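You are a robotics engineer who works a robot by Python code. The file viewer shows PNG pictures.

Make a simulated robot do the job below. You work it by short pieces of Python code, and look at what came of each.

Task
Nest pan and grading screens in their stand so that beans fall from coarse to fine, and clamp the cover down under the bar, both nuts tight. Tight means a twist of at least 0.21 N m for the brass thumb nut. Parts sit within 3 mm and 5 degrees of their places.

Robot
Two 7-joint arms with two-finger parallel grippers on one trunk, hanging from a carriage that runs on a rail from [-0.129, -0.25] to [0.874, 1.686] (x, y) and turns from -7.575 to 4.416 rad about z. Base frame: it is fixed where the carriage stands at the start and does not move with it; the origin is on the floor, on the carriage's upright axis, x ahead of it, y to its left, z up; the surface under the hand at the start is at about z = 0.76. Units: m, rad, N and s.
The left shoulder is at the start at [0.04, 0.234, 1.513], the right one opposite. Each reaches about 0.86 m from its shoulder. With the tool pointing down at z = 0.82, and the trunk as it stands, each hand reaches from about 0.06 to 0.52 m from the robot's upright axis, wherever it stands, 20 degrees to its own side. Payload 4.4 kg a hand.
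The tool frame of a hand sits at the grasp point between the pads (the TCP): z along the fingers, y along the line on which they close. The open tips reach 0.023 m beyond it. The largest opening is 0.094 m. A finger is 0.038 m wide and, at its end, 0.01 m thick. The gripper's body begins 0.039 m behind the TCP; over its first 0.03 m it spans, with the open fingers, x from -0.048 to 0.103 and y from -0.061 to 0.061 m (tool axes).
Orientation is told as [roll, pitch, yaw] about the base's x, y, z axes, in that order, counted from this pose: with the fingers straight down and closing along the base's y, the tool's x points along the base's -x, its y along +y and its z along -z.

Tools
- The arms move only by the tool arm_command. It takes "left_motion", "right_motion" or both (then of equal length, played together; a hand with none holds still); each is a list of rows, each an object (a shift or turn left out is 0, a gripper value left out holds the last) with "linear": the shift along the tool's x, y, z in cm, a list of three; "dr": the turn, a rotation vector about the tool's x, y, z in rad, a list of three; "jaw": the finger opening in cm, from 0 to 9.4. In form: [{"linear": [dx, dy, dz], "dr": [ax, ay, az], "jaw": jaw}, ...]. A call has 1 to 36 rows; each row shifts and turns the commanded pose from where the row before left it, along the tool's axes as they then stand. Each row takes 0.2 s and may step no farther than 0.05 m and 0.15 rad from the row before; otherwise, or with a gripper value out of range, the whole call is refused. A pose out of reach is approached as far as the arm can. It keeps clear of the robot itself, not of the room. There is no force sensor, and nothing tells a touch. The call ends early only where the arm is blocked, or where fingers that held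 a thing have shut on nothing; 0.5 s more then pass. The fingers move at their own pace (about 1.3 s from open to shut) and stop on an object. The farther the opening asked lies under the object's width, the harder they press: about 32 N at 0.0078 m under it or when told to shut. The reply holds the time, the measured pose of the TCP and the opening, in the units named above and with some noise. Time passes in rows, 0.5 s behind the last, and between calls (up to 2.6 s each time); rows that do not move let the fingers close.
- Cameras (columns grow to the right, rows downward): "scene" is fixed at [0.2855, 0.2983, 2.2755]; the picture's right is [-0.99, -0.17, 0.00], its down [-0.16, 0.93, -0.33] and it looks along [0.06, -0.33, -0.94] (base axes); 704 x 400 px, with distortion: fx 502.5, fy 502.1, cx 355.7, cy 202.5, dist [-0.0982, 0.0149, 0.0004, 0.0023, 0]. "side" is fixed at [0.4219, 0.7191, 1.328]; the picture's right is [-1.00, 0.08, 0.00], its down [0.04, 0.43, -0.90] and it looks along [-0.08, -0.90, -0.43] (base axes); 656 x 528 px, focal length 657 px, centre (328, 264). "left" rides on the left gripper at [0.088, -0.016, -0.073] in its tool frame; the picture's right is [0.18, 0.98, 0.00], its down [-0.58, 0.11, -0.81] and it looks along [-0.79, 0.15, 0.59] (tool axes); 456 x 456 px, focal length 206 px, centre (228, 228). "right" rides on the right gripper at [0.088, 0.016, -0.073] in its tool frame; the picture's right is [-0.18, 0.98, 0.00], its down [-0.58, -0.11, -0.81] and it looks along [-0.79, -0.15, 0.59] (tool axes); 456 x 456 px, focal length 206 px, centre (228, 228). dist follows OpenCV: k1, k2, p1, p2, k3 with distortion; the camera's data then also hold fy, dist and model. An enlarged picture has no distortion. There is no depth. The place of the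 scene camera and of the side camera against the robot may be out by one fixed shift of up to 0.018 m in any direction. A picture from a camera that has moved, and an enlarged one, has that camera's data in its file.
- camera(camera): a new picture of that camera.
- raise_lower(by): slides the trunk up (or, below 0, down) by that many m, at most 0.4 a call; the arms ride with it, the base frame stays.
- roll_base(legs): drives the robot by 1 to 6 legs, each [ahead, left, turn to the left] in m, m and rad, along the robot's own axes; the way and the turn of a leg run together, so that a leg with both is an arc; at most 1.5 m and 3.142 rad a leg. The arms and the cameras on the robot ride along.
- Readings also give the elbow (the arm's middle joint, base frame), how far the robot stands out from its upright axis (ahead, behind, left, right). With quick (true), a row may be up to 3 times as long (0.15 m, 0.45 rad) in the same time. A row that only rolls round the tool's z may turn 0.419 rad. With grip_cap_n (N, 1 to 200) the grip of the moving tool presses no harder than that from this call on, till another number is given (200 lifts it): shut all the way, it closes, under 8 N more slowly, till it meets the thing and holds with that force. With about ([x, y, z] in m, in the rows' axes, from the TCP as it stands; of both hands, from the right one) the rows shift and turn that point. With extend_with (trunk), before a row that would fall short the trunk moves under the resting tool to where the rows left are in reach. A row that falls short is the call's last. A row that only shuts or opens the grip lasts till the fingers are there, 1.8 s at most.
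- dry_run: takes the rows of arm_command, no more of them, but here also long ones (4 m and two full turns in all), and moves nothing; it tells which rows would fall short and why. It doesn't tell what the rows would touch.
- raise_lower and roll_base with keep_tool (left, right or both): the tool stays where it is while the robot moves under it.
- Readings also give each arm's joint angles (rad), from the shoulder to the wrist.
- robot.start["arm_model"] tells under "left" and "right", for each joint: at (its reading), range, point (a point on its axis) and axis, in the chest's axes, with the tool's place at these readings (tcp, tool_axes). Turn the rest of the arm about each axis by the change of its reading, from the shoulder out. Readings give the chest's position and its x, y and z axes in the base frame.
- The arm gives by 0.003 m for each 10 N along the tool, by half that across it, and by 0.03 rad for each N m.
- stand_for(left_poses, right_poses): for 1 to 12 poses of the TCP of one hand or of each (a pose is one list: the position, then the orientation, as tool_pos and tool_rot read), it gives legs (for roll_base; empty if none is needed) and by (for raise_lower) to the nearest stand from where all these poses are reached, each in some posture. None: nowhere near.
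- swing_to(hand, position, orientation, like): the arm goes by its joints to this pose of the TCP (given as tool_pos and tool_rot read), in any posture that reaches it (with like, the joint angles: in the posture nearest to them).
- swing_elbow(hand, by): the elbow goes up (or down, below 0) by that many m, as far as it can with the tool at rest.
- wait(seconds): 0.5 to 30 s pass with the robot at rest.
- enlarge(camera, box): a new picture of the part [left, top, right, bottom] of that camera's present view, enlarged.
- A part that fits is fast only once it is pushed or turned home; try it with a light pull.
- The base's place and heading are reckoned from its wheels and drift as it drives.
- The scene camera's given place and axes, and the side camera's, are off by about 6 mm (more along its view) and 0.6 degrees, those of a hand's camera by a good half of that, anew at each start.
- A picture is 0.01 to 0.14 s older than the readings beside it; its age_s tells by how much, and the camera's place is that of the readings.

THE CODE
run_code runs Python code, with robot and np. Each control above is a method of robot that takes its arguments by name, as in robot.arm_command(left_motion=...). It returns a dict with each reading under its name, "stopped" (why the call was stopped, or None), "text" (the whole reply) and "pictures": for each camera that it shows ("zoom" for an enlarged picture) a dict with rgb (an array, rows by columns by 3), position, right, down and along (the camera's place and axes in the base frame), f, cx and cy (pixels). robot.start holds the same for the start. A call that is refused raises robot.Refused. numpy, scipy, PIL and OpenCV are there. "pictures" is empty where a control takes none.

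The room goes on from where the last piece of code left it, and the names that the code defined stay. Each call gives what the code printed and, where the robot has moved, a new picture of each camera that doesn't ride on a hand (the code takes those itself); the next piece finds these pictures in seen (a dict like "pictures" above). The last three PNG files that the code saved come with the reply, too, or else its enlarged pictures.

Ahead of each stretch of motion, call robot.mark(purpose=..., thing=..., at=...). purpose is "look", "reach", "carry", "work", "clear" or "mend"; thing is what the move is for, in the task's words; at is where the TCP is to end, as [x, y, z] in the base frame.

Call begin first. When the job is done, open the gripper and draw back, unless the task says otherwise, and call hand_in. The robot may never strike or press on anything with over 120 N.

Request:
begin()

```text
The code runs in /workdir/runs/start0.
time_s: 0.0
left_tool_pos: [0.5239, -0.0343, 1.1667]
left_tool_rot: [0.001, -0.001, 0.001]
left_grip_width: 0.0942
left_joint angles: [0.756, -0.024, -0.853, 1.363, 0.559, -1.88, 0.892]
left_elbow: [0.3101, 0.2011, 1.2567]
right_tool_pos: [0.339, -0.5078, 1.2355]
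right_tool_rot: [0.001, -0.001, -0.002]
right_grip_width: 0.0939
right_joint angles: [-0.14, 0.857, 0.374, 2.039, 0.969, -2.005, 0.141]
right_elbow: [0.0355, -0.5253, 1.2777]
trunk travel left (down, up): [-0.65, 0.12]
robot x, y, heading: [0.0009, -0.0005, 0.0]
stands out: [0.578, 0.094, 0.303, 0.599]
chest position: [-0.0002, -0.0006, 1.5137]
chest axes: [[1.0, 0.0, 0.0], [0.0, 1.0, 0.0], [0.0, 0.0, 1.0]]
at 0 s; pictures: scene, side
```

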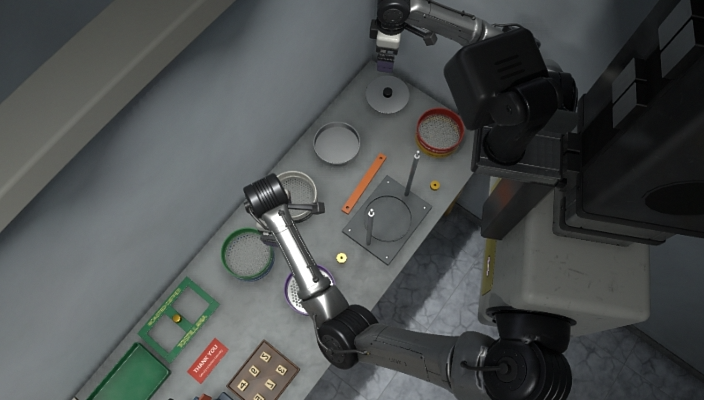

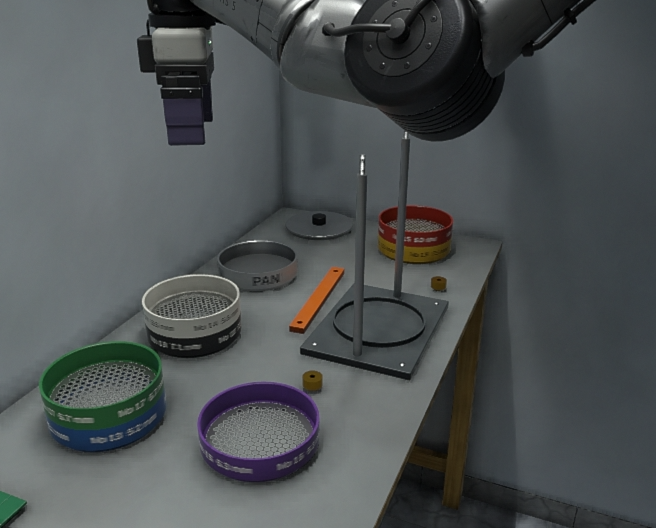

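```python
import numpy as np, cv2
from PIL import Image
print(robot.start.keys())
print(robot.start['text'])
print(robot.start['arm_model'])
for k,v in robot.start['pictures'].items():
    print(k,{a:b for a,b in v.items() if a!='rgb'})
r=robot.enlarge(camera='side',box=[20,320,200,470])
r=robot.enlarge(camera='side',box=[180,360,340,490])
r=robot.enlarge(camera='side',box=[125,260,265,370])
print({a:b for a,b in r['pictures']['zoom'].items() if a!='rgb'}, r['pictures']['zoom']['rgb'].shape)
```

```text
dict_keys(['stopped', 'text', 'time_s', 'left_tool_pos', 'left_tool_rot', 'left_grip_width', 'left_joint angles', 'left_elbow', 'right_tool_pos', 'right_tool_rot', 'right_grip_width', 'right_joint angles', 'right_elbow', 'trunk travel left (down, up)', 'robot x, y, heading', 'stands out', 'chest position', 'chest axes', 'pictures', 'arm_model'])
time_s: 0.0
left_tool_pos: [0.5239, -0.0343, 1.1667]
left_tool_rot: [0.001, -0.001, 0.001]
left_grip_width: 0.0942
left_joint angles: [0.756, -0.024, -0.853, 1.363, 0.559, -1.88, 0.892]
left_elbow: [0.3101, 0.2011, 1.2567]
right_tool_pos: [0.339, -0.5078, 1.2355]
right_tool_rot: [0.001, -0.001, -0.002]
right_grip_width: 0.0939
right_joint angles: [-0.14, 0.857, 0.374, 2.039, 0.969, -2.005, 0.141]
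right_elbow: [0.0355, -0.5253, 1.2777]
trunk travel left (down, up): [-0.65, 0.12]
robot x, y, heading: [0.0009, -0.0005, 0.0]
stands out: [0.578, 0.094, 0.303, 0.599]
chest position: [-0.0002, -0.0006, 1.5137]
chest axes: [[1.0, 0.0, 0.0], [0.0, 1.0, 0.0], [0.0, 0.0, 1.0]]
{'left': {'at': [0.75625, -0.02409, -0.85259, 1.3631, 0.55903, -1.88059, 0.89274], 'range': [[-1.15192, 2.96706], [-0.40143, 2.56563], [-2.56563, 2.56563], [0.03491, 2.51327], [-2.86234, 2.86234], [-2.00713, 2.00713], [-3.00197, 3.00197]], 'point': [[0.04, 0.1614, 0.0], [0.04, 0.2344, 0.0], [0.1171, 0.2316, -0.0817], [0.3115, 0.2018, -0.2578], [0.3917, 0.1286, -0.2513], [0.524, -0.0355, -0.1838], [0.524, -0.0355, -0.2388]], 'axis': [[0.0, -1.0, 0.0], [0.7274, 0.0, 0.6862], [-0.686, 0.0242, 0.7272], [-0.5587, -0.6578, -0.5051], [-0.5976, 0.7416, -0.3048], [-0.7787, -0.6275, 0.0], [0.0, 0.0, 1.0]], 'slides': [False, False, False, False, False, False, False], 'tcp': [0.524, -0.0355, -0.3458], 'tool_axes': [[-1.0, -0.0001, 0.0], [-0.0001, 1.0, 0.0], [0.0, 0.0, -1.0]]}, 'right': {'at': [-0.1391, 0.85731, 0.3742, 2.0382, 0.96901, -2.00538, 0.14067], 'range': [[-1.15192, 2.96706], [-0.40143, 2.56563], [-2.56563, 2.56563], [0.03491, 2.51327], [-2.86234, 2.86234], [-2.00713, 2.00713], [-3.00197, 3.00197]], 'point': [[0.04, -0.1614, 0.0], [0.04, -0.2343, 0.0], [0.0298, -0.3193, -0.0728], [0.036, -0.525, -0.2382], [0.1406, -0.5362, -0.2104], [0.3393, -0.5081, -0.1172], [0.3393, -0.5081, -0.1722]], 'axis': [[0.0, -1.0, 0.0], [-0.9903, 0.0, 0.1387], [-0.0908, -0.756, -0.6482], [-0.2643, -0.6092, 0.7476], [0.8981, 0.1271, 0.4211], [0.1402, -0.9901, 0.0], [0.0001, 0.0001, -1.0]], 'slides': [False, False, False, False, False, False, False], 'tcp': [0.3394, -0.5081, -0.2792], 'tool_axes': [[-1.0, 0.0, -0.0001], [0.0,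 1.0, 0.0001], [0.0001, 0.0001, -1.0]]}}
scene {'position': array([0.2855, 0.2983, 2.2755]), 'right': array([-0.9861, -0.1661,  0.    ]), 'down': array([-0.1567,  0.9303, -0.3317]), 'along': array([ 0.0551, -0.3271, -0.9434]), 'f': 502.5, 'cx': 355.7, 'cy': 202.5, 'fy': 502.1, 'dist': array([-0.0982,  0.0149,  0.0004,  0.0023,  0.    ]), 'model': 'radial', 'age_s': 0.039}
right {'position': array([ 0.2509, -0.4911,  1.3065]), 'right': array([ 1.833e-01,  9.831e-01, -6.000e-04]), 'down': array([ 0.5809, -0.1077,  0.8068]), 'along': array([ 0.793 , -0.1482, -0.5908]), 'f': 205.9, 'cx': 228.0, 'cy': 228.0, 'age_s': 0.024}
left {'position': array([ 0.4343, -0.0533,  1.2401]), 'right': array([-1.826e-01,  9.832e-01, -9.000e-04]), 'down': array([0.5824, 0.1089, 0.8056]), 'along': array([ 0.7921,  0.1466, -0.5925]), 'f': 205.9, 'cx': 228.0, 'cy': 228.0, 'age_s': 0.044}
side {'position': array([0.4219, 0.7191, 1.328 ]), 'right': array([-0.9965,  0.0839,  0.    ]), 'down': array([ 0.0363,  0.4314, -0.9014]), 'along': array([-0.0756, -0.8982, -0.433 ]), 'f': 656.8, 'cx': 328.0, 'cy': 264.0, 'age_s': 0.084}
{'position': array([0.4219, 0.7191, 1.328 ]), 'right': array([-0.9965,  0.0839,  0.    ]), 'down': array([ 0.0363,  0.4314, -0.9014]), 'along': array([-0.0756, -0.8982, -0.433 ]), 'f': 3077.5, 'cx': 951.2, 'cy': 25.0, 'age_s': 0.084} (528, 656, 3)
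at 0 s; pictures: 002_zoom.png, 003_zoom.png, 004_zoom.png
```

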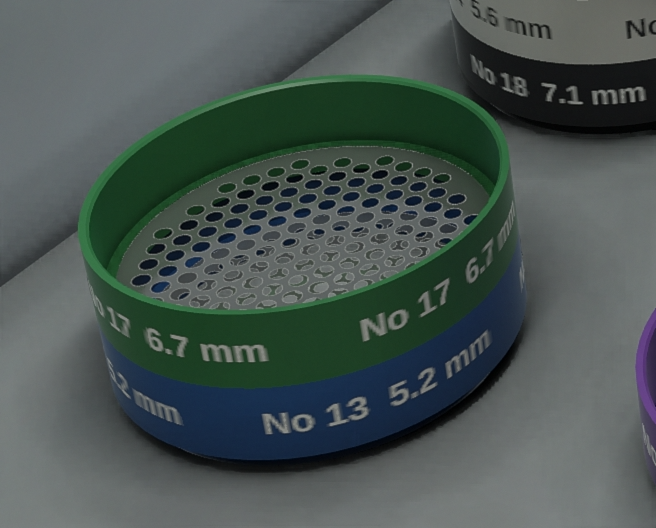

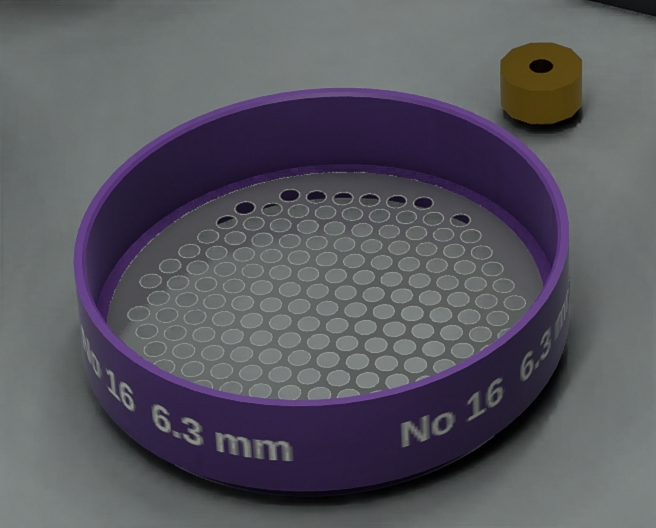

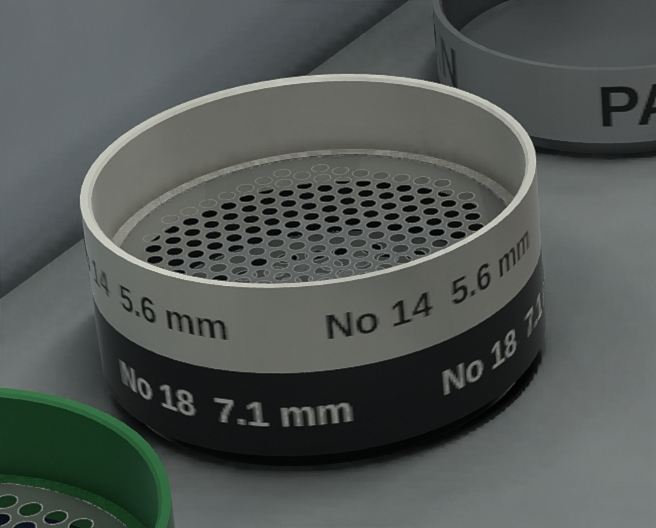

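```python
Z={}
def zoom(name,cam,box):
    r=robot.enlarge(camera=cam,box=box)
    Z[name]=r['pictures']['zoom']
    return Z[name]
zoom('s_red','side',[365,190,465,270])
zoom('s_stand','side',[280,250,460,400])
zoom('s_pan','side',[210,190,370,310])
```

```text
at 0 s; pictures: 005_zoom.png, 006_zoom.png, 007_zoom.png
```

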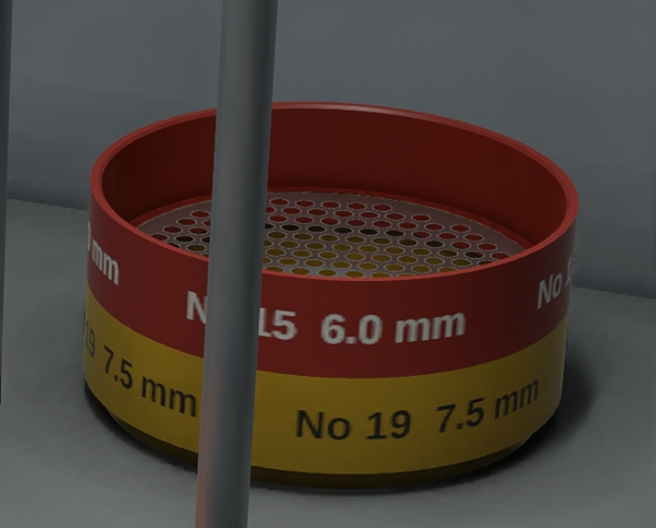

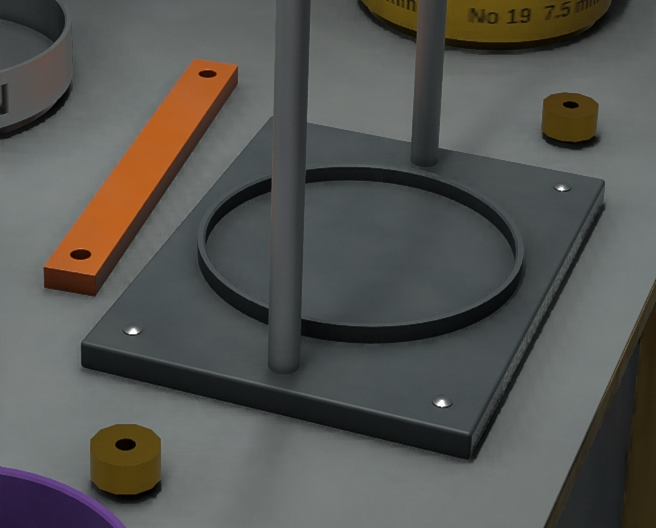

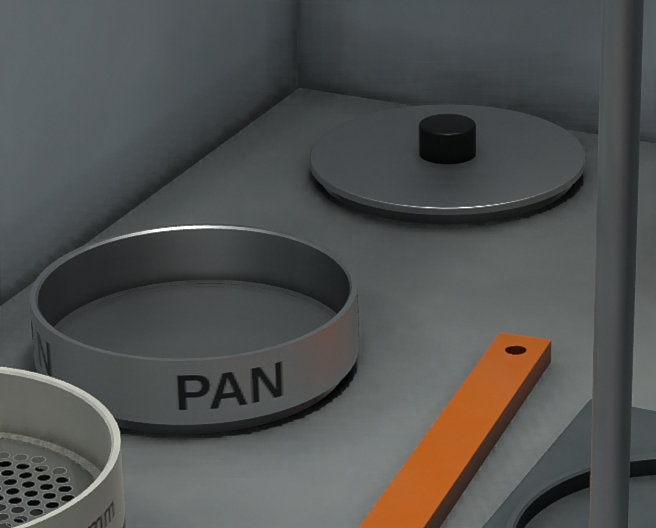

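```python
zoom('s_rods','side',[335,115,435,195])
zoom('t_stand','scene',[290,140,510,275])
zoom('t_back','scene',[290,55,490,175])
```

```text
at 0 s; pictures: 008_zoom.png, 009_zoom.png, 010_zoom.png
```

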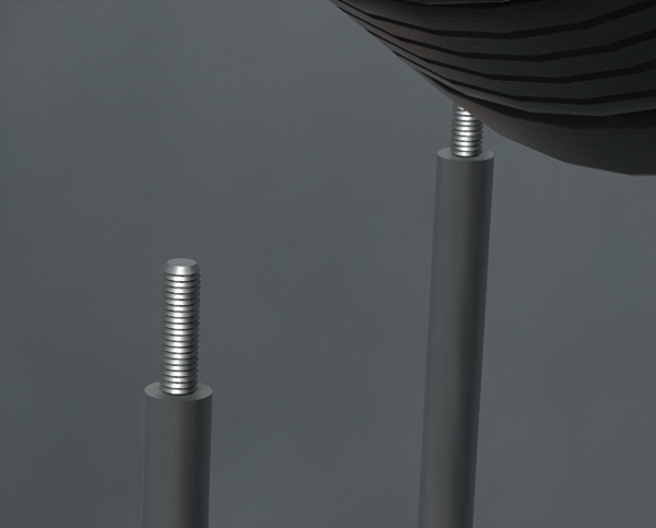

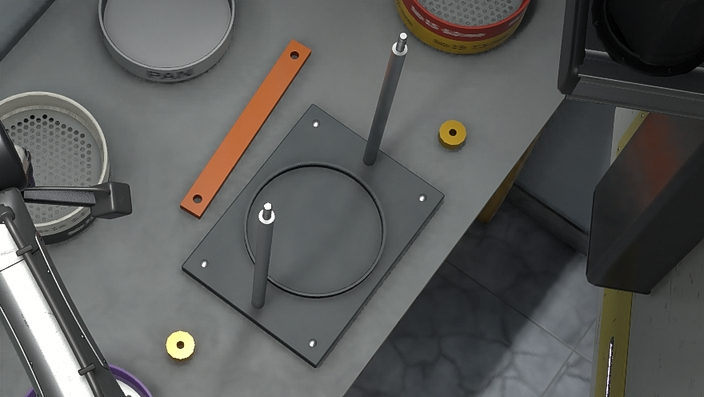

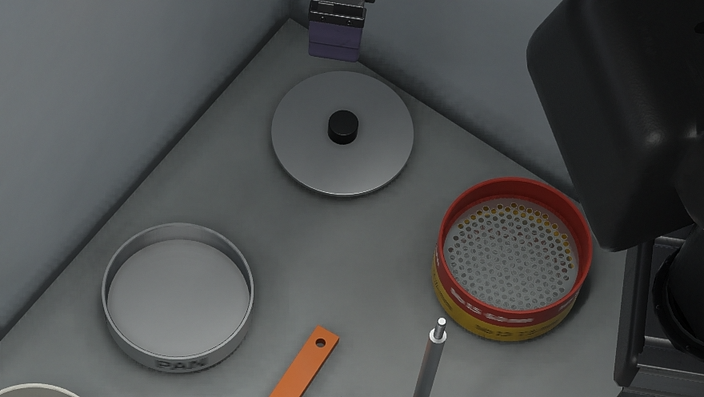

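```python
def save(p,name,scale=1):
    im=Image.fromarray(p['rgb'] if isinstance(p,dict) else p)
    if scale!=1: im=im.resize((int(im.width*scale),int(im.height*scale)),Image.LANCZOS)
    im.save(name+'.png')
L0=robot.camera(camera='left')['pictures']['left']; R0=robot.camera(camera='right')['pictures']['right']
save(L0,'L0',2); save(R0,'R0',2)
```

```text
at 0 s; pictures: L0.png, R0.png
```

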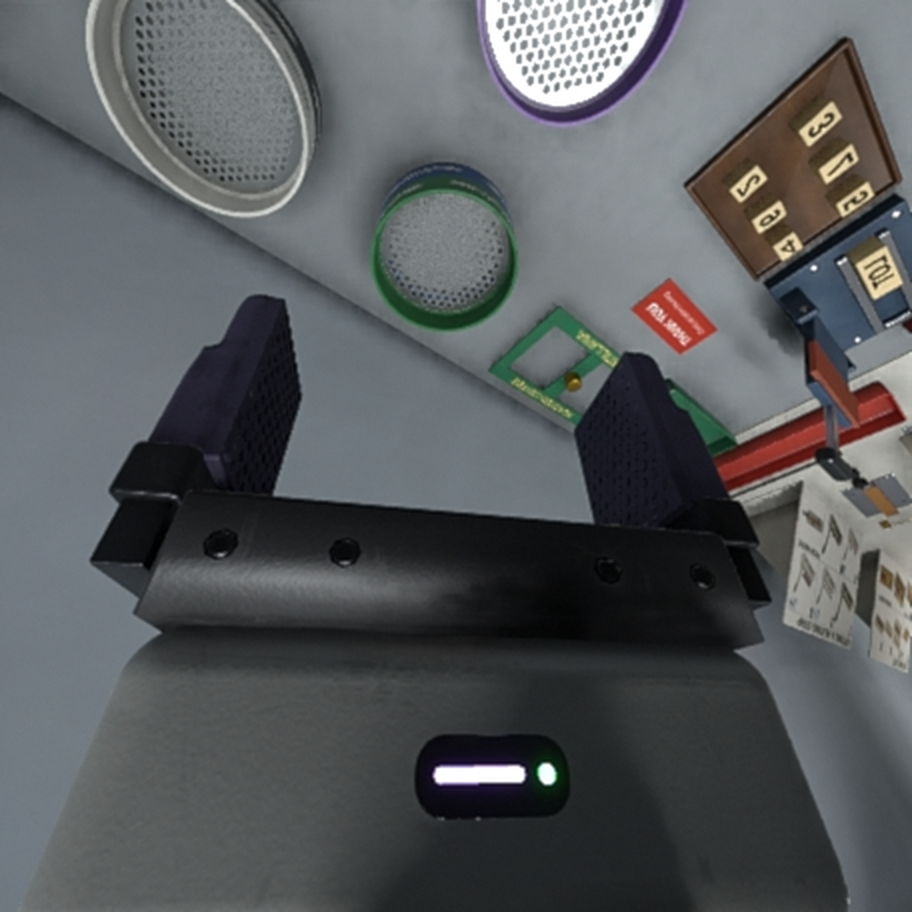

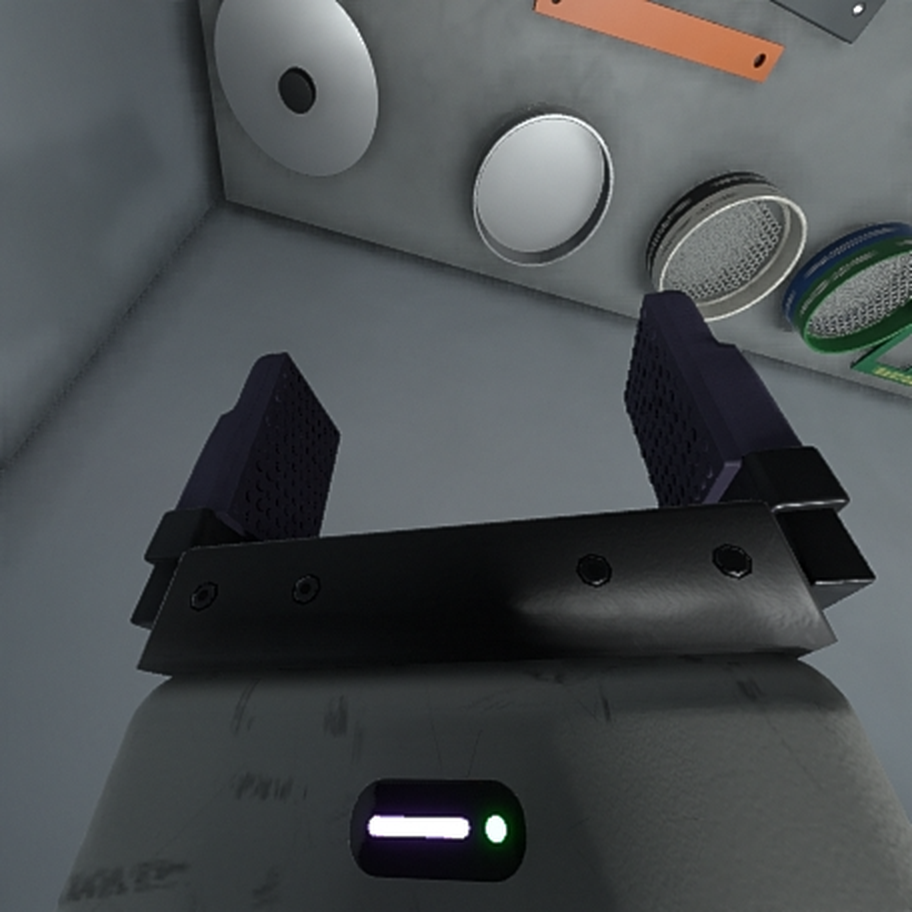

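```python
from scipy.spatial.transform import Rotation as Rot
from scipy.optimize import least_squares
np.set_printoptions(precision=4,suppress=True,linewidth=160)
def ray(p,uv):
    u,v=uv
    x=(u-p['cx'])/p['f']; y=(v-p['cy'])/p.get('fy',p['f'])
    if 'dist' in p and p['dist'] is not None:
        K=np.array([[p['f'],0,p['cx']],[0,p.get('fy',p['f']),p['cy']],[0,0,1.]])
        x,y=cv2.undistortPoints(np.array([[[u,v]]],float),K,np.array(p['dist']))[0,0]
    d=p['right']*x+p['down']*y+p['along']
    return np.array(p['position']),d/np.linalg.norm(d)
def onz(p,uv,z):
    o,d=ray(p,uv); return o+d*(z-o[2])/d[2]
def tri(obs):
    A=np.zeros((3,3));b=np.zeros(3);rs=[]
    for p,uv in obs:
        o,d=ray(p,uv);M=np.eye(3)-np.outer(d,d);A+=M;b+=M@o;rs.append((o,M))
    X=np.linalg.solve(A,b)
    return X,[float(np.linalg.norm(M@(X-o))) for o,M in rs]
S=Z['s_stand'];T=Z['t_stand']
pts={'riv1':((133,330),(204,264)),'riv2':((442,402),(312,343)),'riv3':((562,187),(422,198)),'h1':((80,254),(197,199)),'h2':((207,73),(294,55)),'n1':((125,444),(180,345)),'n2':((570,104),(452.5,132))}
for k,(a,b) in pts.items(): print(k,tri([(S,a),(T,b)]))
print('rod1top',tri([(Z['s_rods'],(182,262)),(T,(268,206.5))]))
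print('rod1sh',tri([(Z['s_rods'],(179,391)),(T,(266.5,216))]))
print('rod2sh',tri([(Z['s_rods'],(465.5,154)),(T,(400,48))]))
print('knob',tri([(Z['s_pan'],(447,124)),(Z['t_back'],(343,123))]))
print('pan',tri([(Z['s_pan'],(195,293)),(Z['t_back'],(178,292))]))
print('red',tri([(Z['s_red'],(335,191)),(Z['t_back'],(515,245))]))
sc=robot.start['pictures']['scene'];sd=robot.start['pictures']['side']
print('green',tri([(sd,(101,376)),(sc,(246,253))]))
print('purple',onz(sd,(259,421),0.80),'white',onz(sd,(191,297),0.83))
for uv in [(372,61),(468,178),(400,265),(305,398),(230,222),(70,398)]: print(uv,onz(sc,uv,0.76))
print(T['rgb'].shape,{a:b for a,b in T.items() if a!='rgb'})
```

```text
riv1 (array([ 0.3735, -0.1251,  0.788 ]), [0.002277695846519242, 0.0022776958465193613])
riv2 (array([ 0.2497, -0.0597,  0.7882]), [0.0009014830222833374, 0.0009014830222833555])
riv3 (array([ 0.1568, -0.238 ,  0.7855]), [0.0001667363065771742, 0.00016673630657716647])
h1 (array([ 0.3934, -0.1967,  0.7846]), [0.0024472851794153237, 0.0024472851794153315])
h2 (array([ 0.3165, -0.3829,  0.7824]), [0.00173221328475366, 0.0017322132847535322])
n1 (array([ 0.3827, -0.0334,  0.7941]), [0.002364532486588595, 0.0023645324865886434])
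n2 (array([ 0.1337, -0.3181,  0.7887]), [7.988669389423771e-05, 7.988669389423406e-05])
rod1top (array([ 0.3102, -0.0991,  1.0885]), [0.0020823658373059456, 0.002082365837305936])
rod1sh (array([ 0.3104, -0.099 ,  1.0621]), [0.0023426960606475335, 0.0023426960606474784])
rod2sh (array([ 0.2167, -0.279 ,  1.0604]), [0.001249944780111403, 0.0012499447801113583])
knob (array([ 0.33  , -0.6275,  0.7975]), [0.0016297733613456187, 0.00162977336134553])
pan (array([ 0.4626, -0.4023,  0.8075]), [0.0026991164359383814, 0.0026991164359385198])
red (array([ 0.1423, -0.4941,  0.8369]), [0.0006408098119134253, 0.0006408098119134939])
green (array([0.6561, 0.0092, 0.8407]), [0.005411680868555032, 0.0054116808685550485])
purple [0.4526 0.0645 0.8   ] white [ 0.5615 -0.2118  0.83  ]
(372, 61) [ 0.4061 -0.7669  0.76  ]
(468, 178) [ 0.0266 -0.3718  0.76  ]
(400, 265) [ 0.2063 -0.0491  0.76  ]
(305, 398) [0.4189 0.3802 0.76  ]
(230, 222) [ 0.7572 -0.096   0.76  ]
(70, 398) [1.1033 0.5141 0.76  ]
(397, 704, 3) {'position': array([0.2855, 0.2983, 2.2755]), 'right': array([-0.9861, -0.1661,  0.    ]), 'down': array([-0.1567,  0.9303, -0.3317]), 'along': array([ 0.0551, -0.3271, -0.9434]), 'f': 1461.1, 'cx': 221.6, 'cy': 183.7, 'age_s': 0.039}
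at 0 s; pictures: none, as the robot has not moved
```

```python
for i in range(4):
    r=robot.camera(camera='left')
    print({k:v for k,v in r.items() if k not in('pictures',)}, r['pictures']['left']['position'], r['pictures']['left']['along'])
zoom('s_lf','side',[120,20,260,160])
zoom('t_rf','scene',[340,15,450,80])
zoom('l_f','left',[40,120,400,300])
```

```text
{'stopped': None, 'text': 'taken', 'taken': ''} [ 0.4343 -0.0533  1.2401] [ 0.7921  0.1466 -0.5925]
{'stopped': None, 'text': 'taken', 'taken': ''} [ 0.4343 -0.0533  1.2401] [ 0.7921  0.1466 -0.5925]
{'stopped': None, 'text': 'taken', 'taken': ''} [ 0.4343 -0.0533  1.2401] [ 0.7921  0.1466 -0.5925]
{'stopped': None, 'text': 'taken', 'taken': ''} [ 0.4343 -0.0533  1.2401] [ 0.7921  0.1466 -0.5925]
at 0 s; pictures: 017_zoom.png, 018_zoom.png, 019_zoom.png
```

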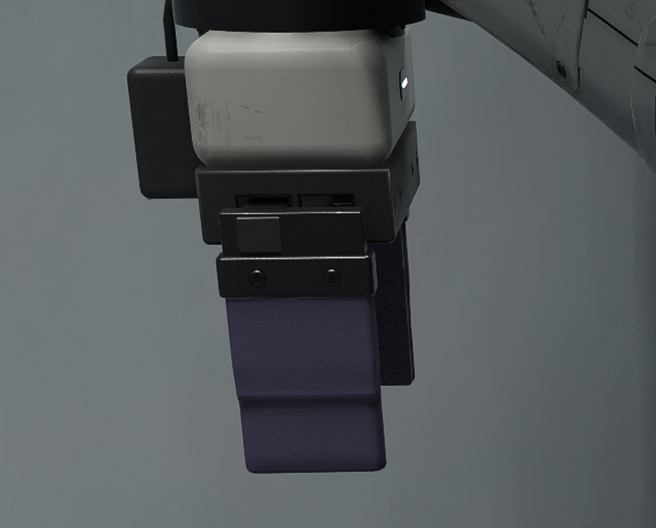

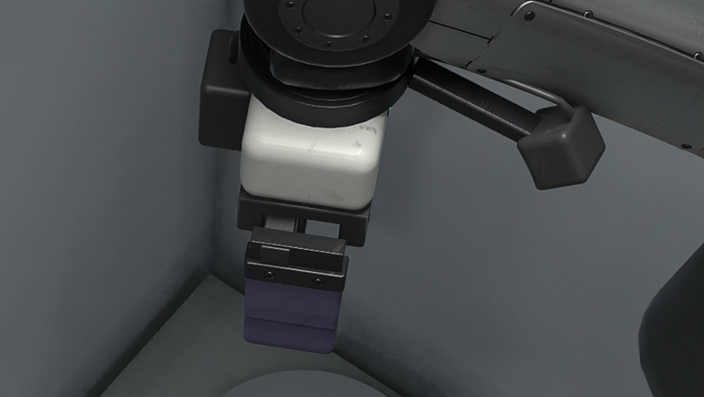

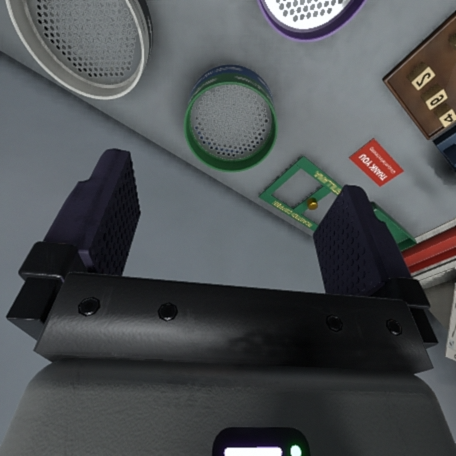

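```python
a=zoom('s_w1','side',[135,268,245,362]); save(a['rgb'][100:400,0:300],'a',3)
b=Z['s_red']; save(b['rgb'][140:520,380:656],'b',2.5)
c=zoom('t_pan','scene',[282,112,392,174]); save(c,'c',1.6)
```

```text
at 0 s; pictures: a.png, b.png, c.png
```

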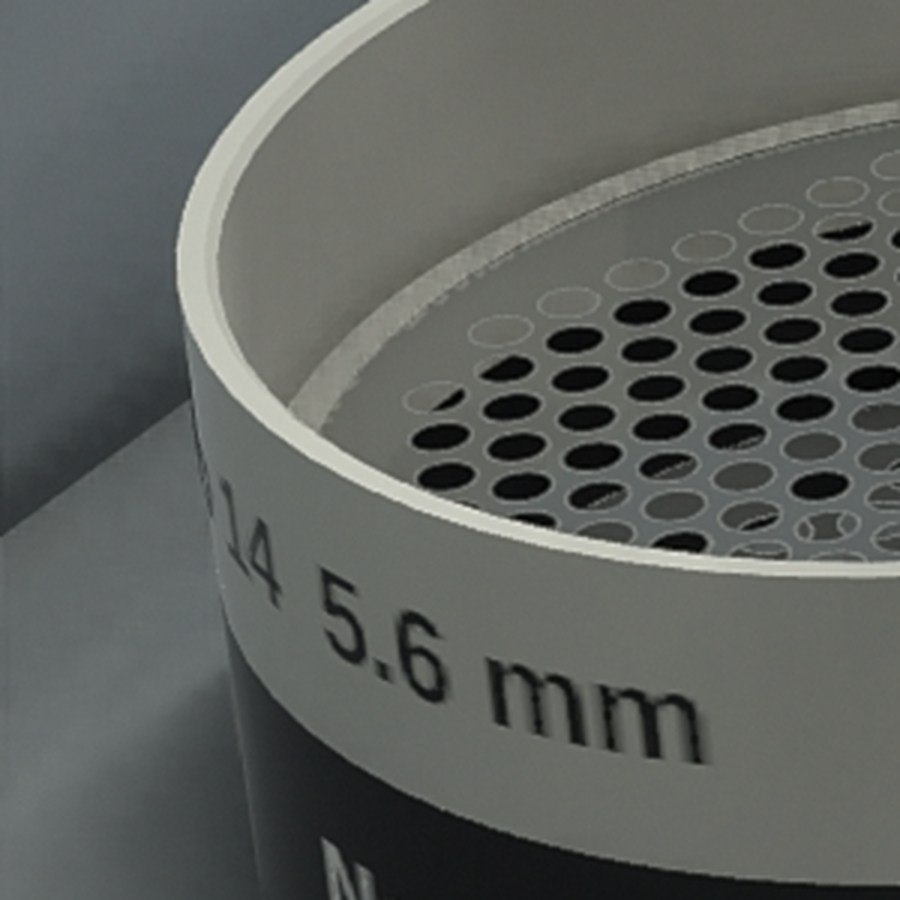

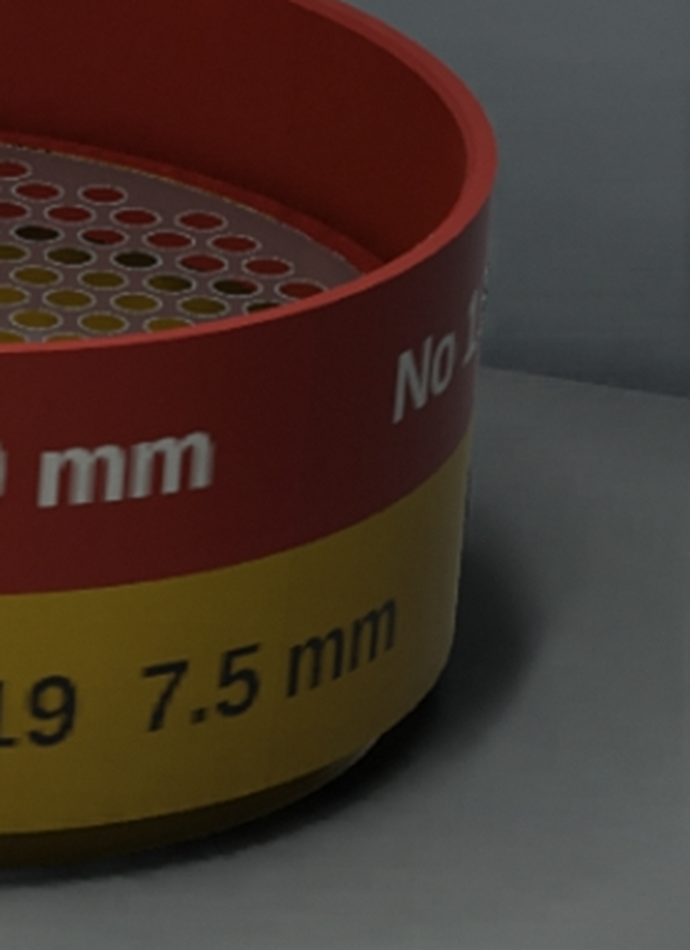

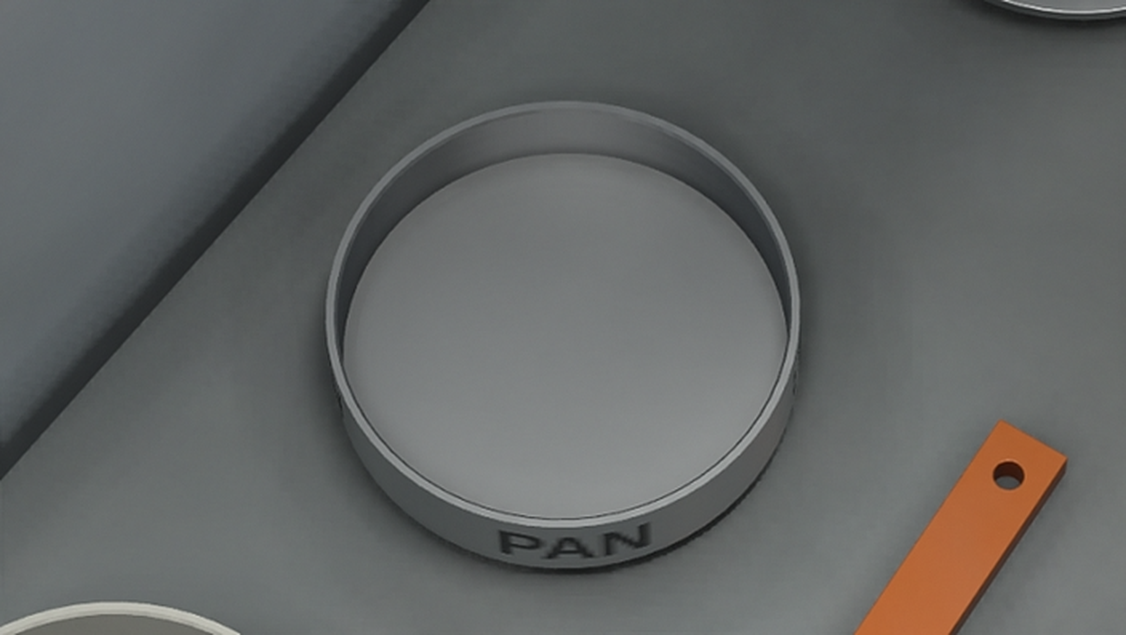

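```python
from scipy import ndimage as ndi
import copy, time
def Rn(p):  # nominal camera axes (columns right, down, along)
    M=np.stack([p['right'],p['down'],p['along']],1); U,_,Vt=np.linalg.svd(M); return U@Vt
R0t=np.diag([-1.,1,-1])
def rpy2R(r): return Rot.from_euler('xyz',r).as_matrix()@R0t
def R2rpy(R): return Rot.from_matrix(R@R0t.T).as_euler('xyz')
STATES=[{k:v for k,v in robot.start.items() if k not in('pictures','arm_model')}]
CAL={c:np.zeros(6) for c in('scene','side','left','right')}
SN={}  # per (state,hand) pose correction
def campose(p,cal=None,sn=None):
    cal=CAL if cal is None else cal; sn=SN if sn is None else sn
    c=cal[p['cam']]; R=p['R']; o=np.array(p['position'],float)
    if p['cam'] in('scene','side'):
        return R@Rot.from_rotvec(c[3:]).as_matrix(), o+c[:3]
    s=sn.get((p['st'],p['cam']))
    if s is not None:
        R=Rot.from_rotvec(s[3:]).as_matrix()@R; o=o+s[:3]
    return R@Rot.from_rotvec(c[3:]).as_matrix(), o+R@c[:3]
def proj(p,X,cal=None,sn=None):
    R,o=campose(p,cal,sn); Y=(np.atleast_2d(X)-o)@R
    x=Y[:,0]/Y[:,2];y=Y[:,1]/Y[:,2]
    if p.get('dist') is not None:
        k1,k2,p1,p2,k3=p['dist'];r2=x*x+y*y;g=1+k1*r2+k2*r2*r2
        x,y=x*g+2*p1*x*y+p2*(r2+2*x*x),y*g+p1*(r2+2*y*y)+2*p2*x*y
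    return np.stack([p['cx']+p['f']*x,p['cy']+p.get('fy',p['f'])*y],1)
def tag(p,cam):
    p['cam']=cam;p['st']=len(STATES)-1;p['R']=Rn(p);return p
FULL={}
def full(cam):
    k=(cam,len(STATES)-1)
    if k not in FULL: FULL[k]=tag(robot.camera(camera=cam)['pictures'][cam],cam)
    return FULL[k]
SZ={'scene':(704,400),'side':(656,528),'left':(456,456),'right':(456,456)}
def zat(cam,X,margin=1.15,minz=6):
    p=full(cam);uv=proj(p,X);W,H=SZ[cam]
    uv=np.clip(uv,[0,0],[W,H])
    lo=uv.min(0);hi=uv.max(0);c=(lo+hi)/2
    w=max((hi[0]-lo[0])*margin,(hi[1]-lo[1])*margin*W/H,W/minz); w=min(w,W);h=w*H/W
    l=int(round(np.clip(c[0]-w/2,0,W-w)));t=int(round(np.clip(c[1]-h/2,0,H-h)))
    box=[l,t,min(W,l+int(round(w))),min(H,t+int(round(h)))]
    q=tag(robot.enlarge(camera=cam,box=box)['pictures']['zoom'],cam);q['box']=box
    return q
def circ(c,r,n=180,tilt=(0,0),th=None):
    th=np.linspace(0,2*np.pi,n,endpoint=False) if th is None else th
    P=np.stack([r*np.cos(th),r*np.sin(th),0*th],1)
    if tilt[0] or tilt[1]: P=Rot.from_rotvec([tilt[0],tilt[1],0]).apply(P)
    return P+np.array(c)
def draw(p,curves=(),pts=(),scale=1,gamma=0.7):
    im=(255*(p['rgb']/255.)**gamma).astype(np.uint8)
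    if scale!=1: im=cv2.resize(im,None,fx=scale,fy=scale,interpolation=cv2.INTER_CUBIC)
    im=np.ascontiguousarray(im)
    for C in curves:
        for u,v in proj(p,C):
            if abs(u)<5e3 and abs(v)<5e3: cv2.circle(im,(int(round(((u+.5)*scale-.5)*8)),int(round(((v+.5)*scale-.5)*8))),6,(0,255,255),-1,cv2.LINE_AA,3)
    for u,v in pts: cv2.circle(im,(int(round(((u+.5)*scale-.5)*8)),int(round(((v+.5)*scale-.5)*8))),6,(255,0,255),-1,cv2.LINE_AA,3)
    return im
def mosaic(ims,name,cols=2):
    h=max(i.shape[0] for i in ims);w=max(i.shape[1] for i in ims);rows=-(-len(ims)//cols)
    M=np.zeros((h*rows,w*min(cols,len(ims)),3),np.uint8)
    for k,i in enumerate(ims): M[(k//cols)*h:(k//cols)*h+i.shape[0],(k%cols)*w:(k%cols)*w+i.shape[1]]=i
    Image.fromarray(M).save(name+'.png')
OBJ={'pan':np.array([0.4626,-0.4023,0.8075]),'red':np.array([0.1423,-0.4941,0.8369]),'green':np.array([0.6561,0.0092,0.8407]),'white':np.array([0.558,-0.195,0.84]),'purple':np.array([0.452,0.07,0.81]),'cover':np.array([0.33,-0.6275,0.78]),'ring':np.array([0.2636,-0.189,0.794])}
P={}
for cam,names in {'side':['pan','red','green','white','purple','cover','ring'],'scene':['pan','red','green','white','purple','cover','ring'],'left':['white','green','purple'],'right':['pan','white','green','cover']}.items():
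    for n in names: P[cam,n]=zat(cam,circ(OBJ[n],0.072),1.35 if cam in('left','right') else 1.15)
mosaic([draw(P[k],[circ(OBJ[k[1]],0.0715)]) for k in P if k[0] in('left','right')],'a',4)
mosaic([draw(P[k],[circ(OBJ[k[1]],0.0715)]) for k in P if k[0]=='scene'],'b',3)
mosaic([draw(P[k],[circ(OBJ[k[1]],0.0715)]) for k in P if k[0]=='side'],'c',3)
for k in list(P)[:3]+list(P)[7:9]+list(P)[-2:]: print(k,P[k]['box'],P[k]['f'],P[k]['cx'],P[k]['cy'],P[k]['rgb'].shape)
```

```text
('side', 'pan') [201, 214, 310, 302] 3940.7 763.0 300.0 (528, 656, 3)
('side', 'red') [361, 176, 470, 264] 3940.7 -197.0 528.0 (528, 656, 3)
('side', 'green') [26, 323, 164, 434] 3122.1 1435.6 -280.3 (528, 656, 3)
('scene', 'pan') [279, 110, 396, 177] 2949.0 459.9 546.8 (397, 704, 3)
('scene', 'red') [382, 96, 499, 163] 2922.3 -145.5 626.8 (397, 704, 3)
('right', 'green') [380, 111, 456, 187] 1235.1 -912.0 702.0 (456, 456, 3)
('right', 'cover') [109, 0, 219, 110] 853.4 493.3 945.2 (456, 456, 3)
at 0 s; pictures: a.png, c.png
```

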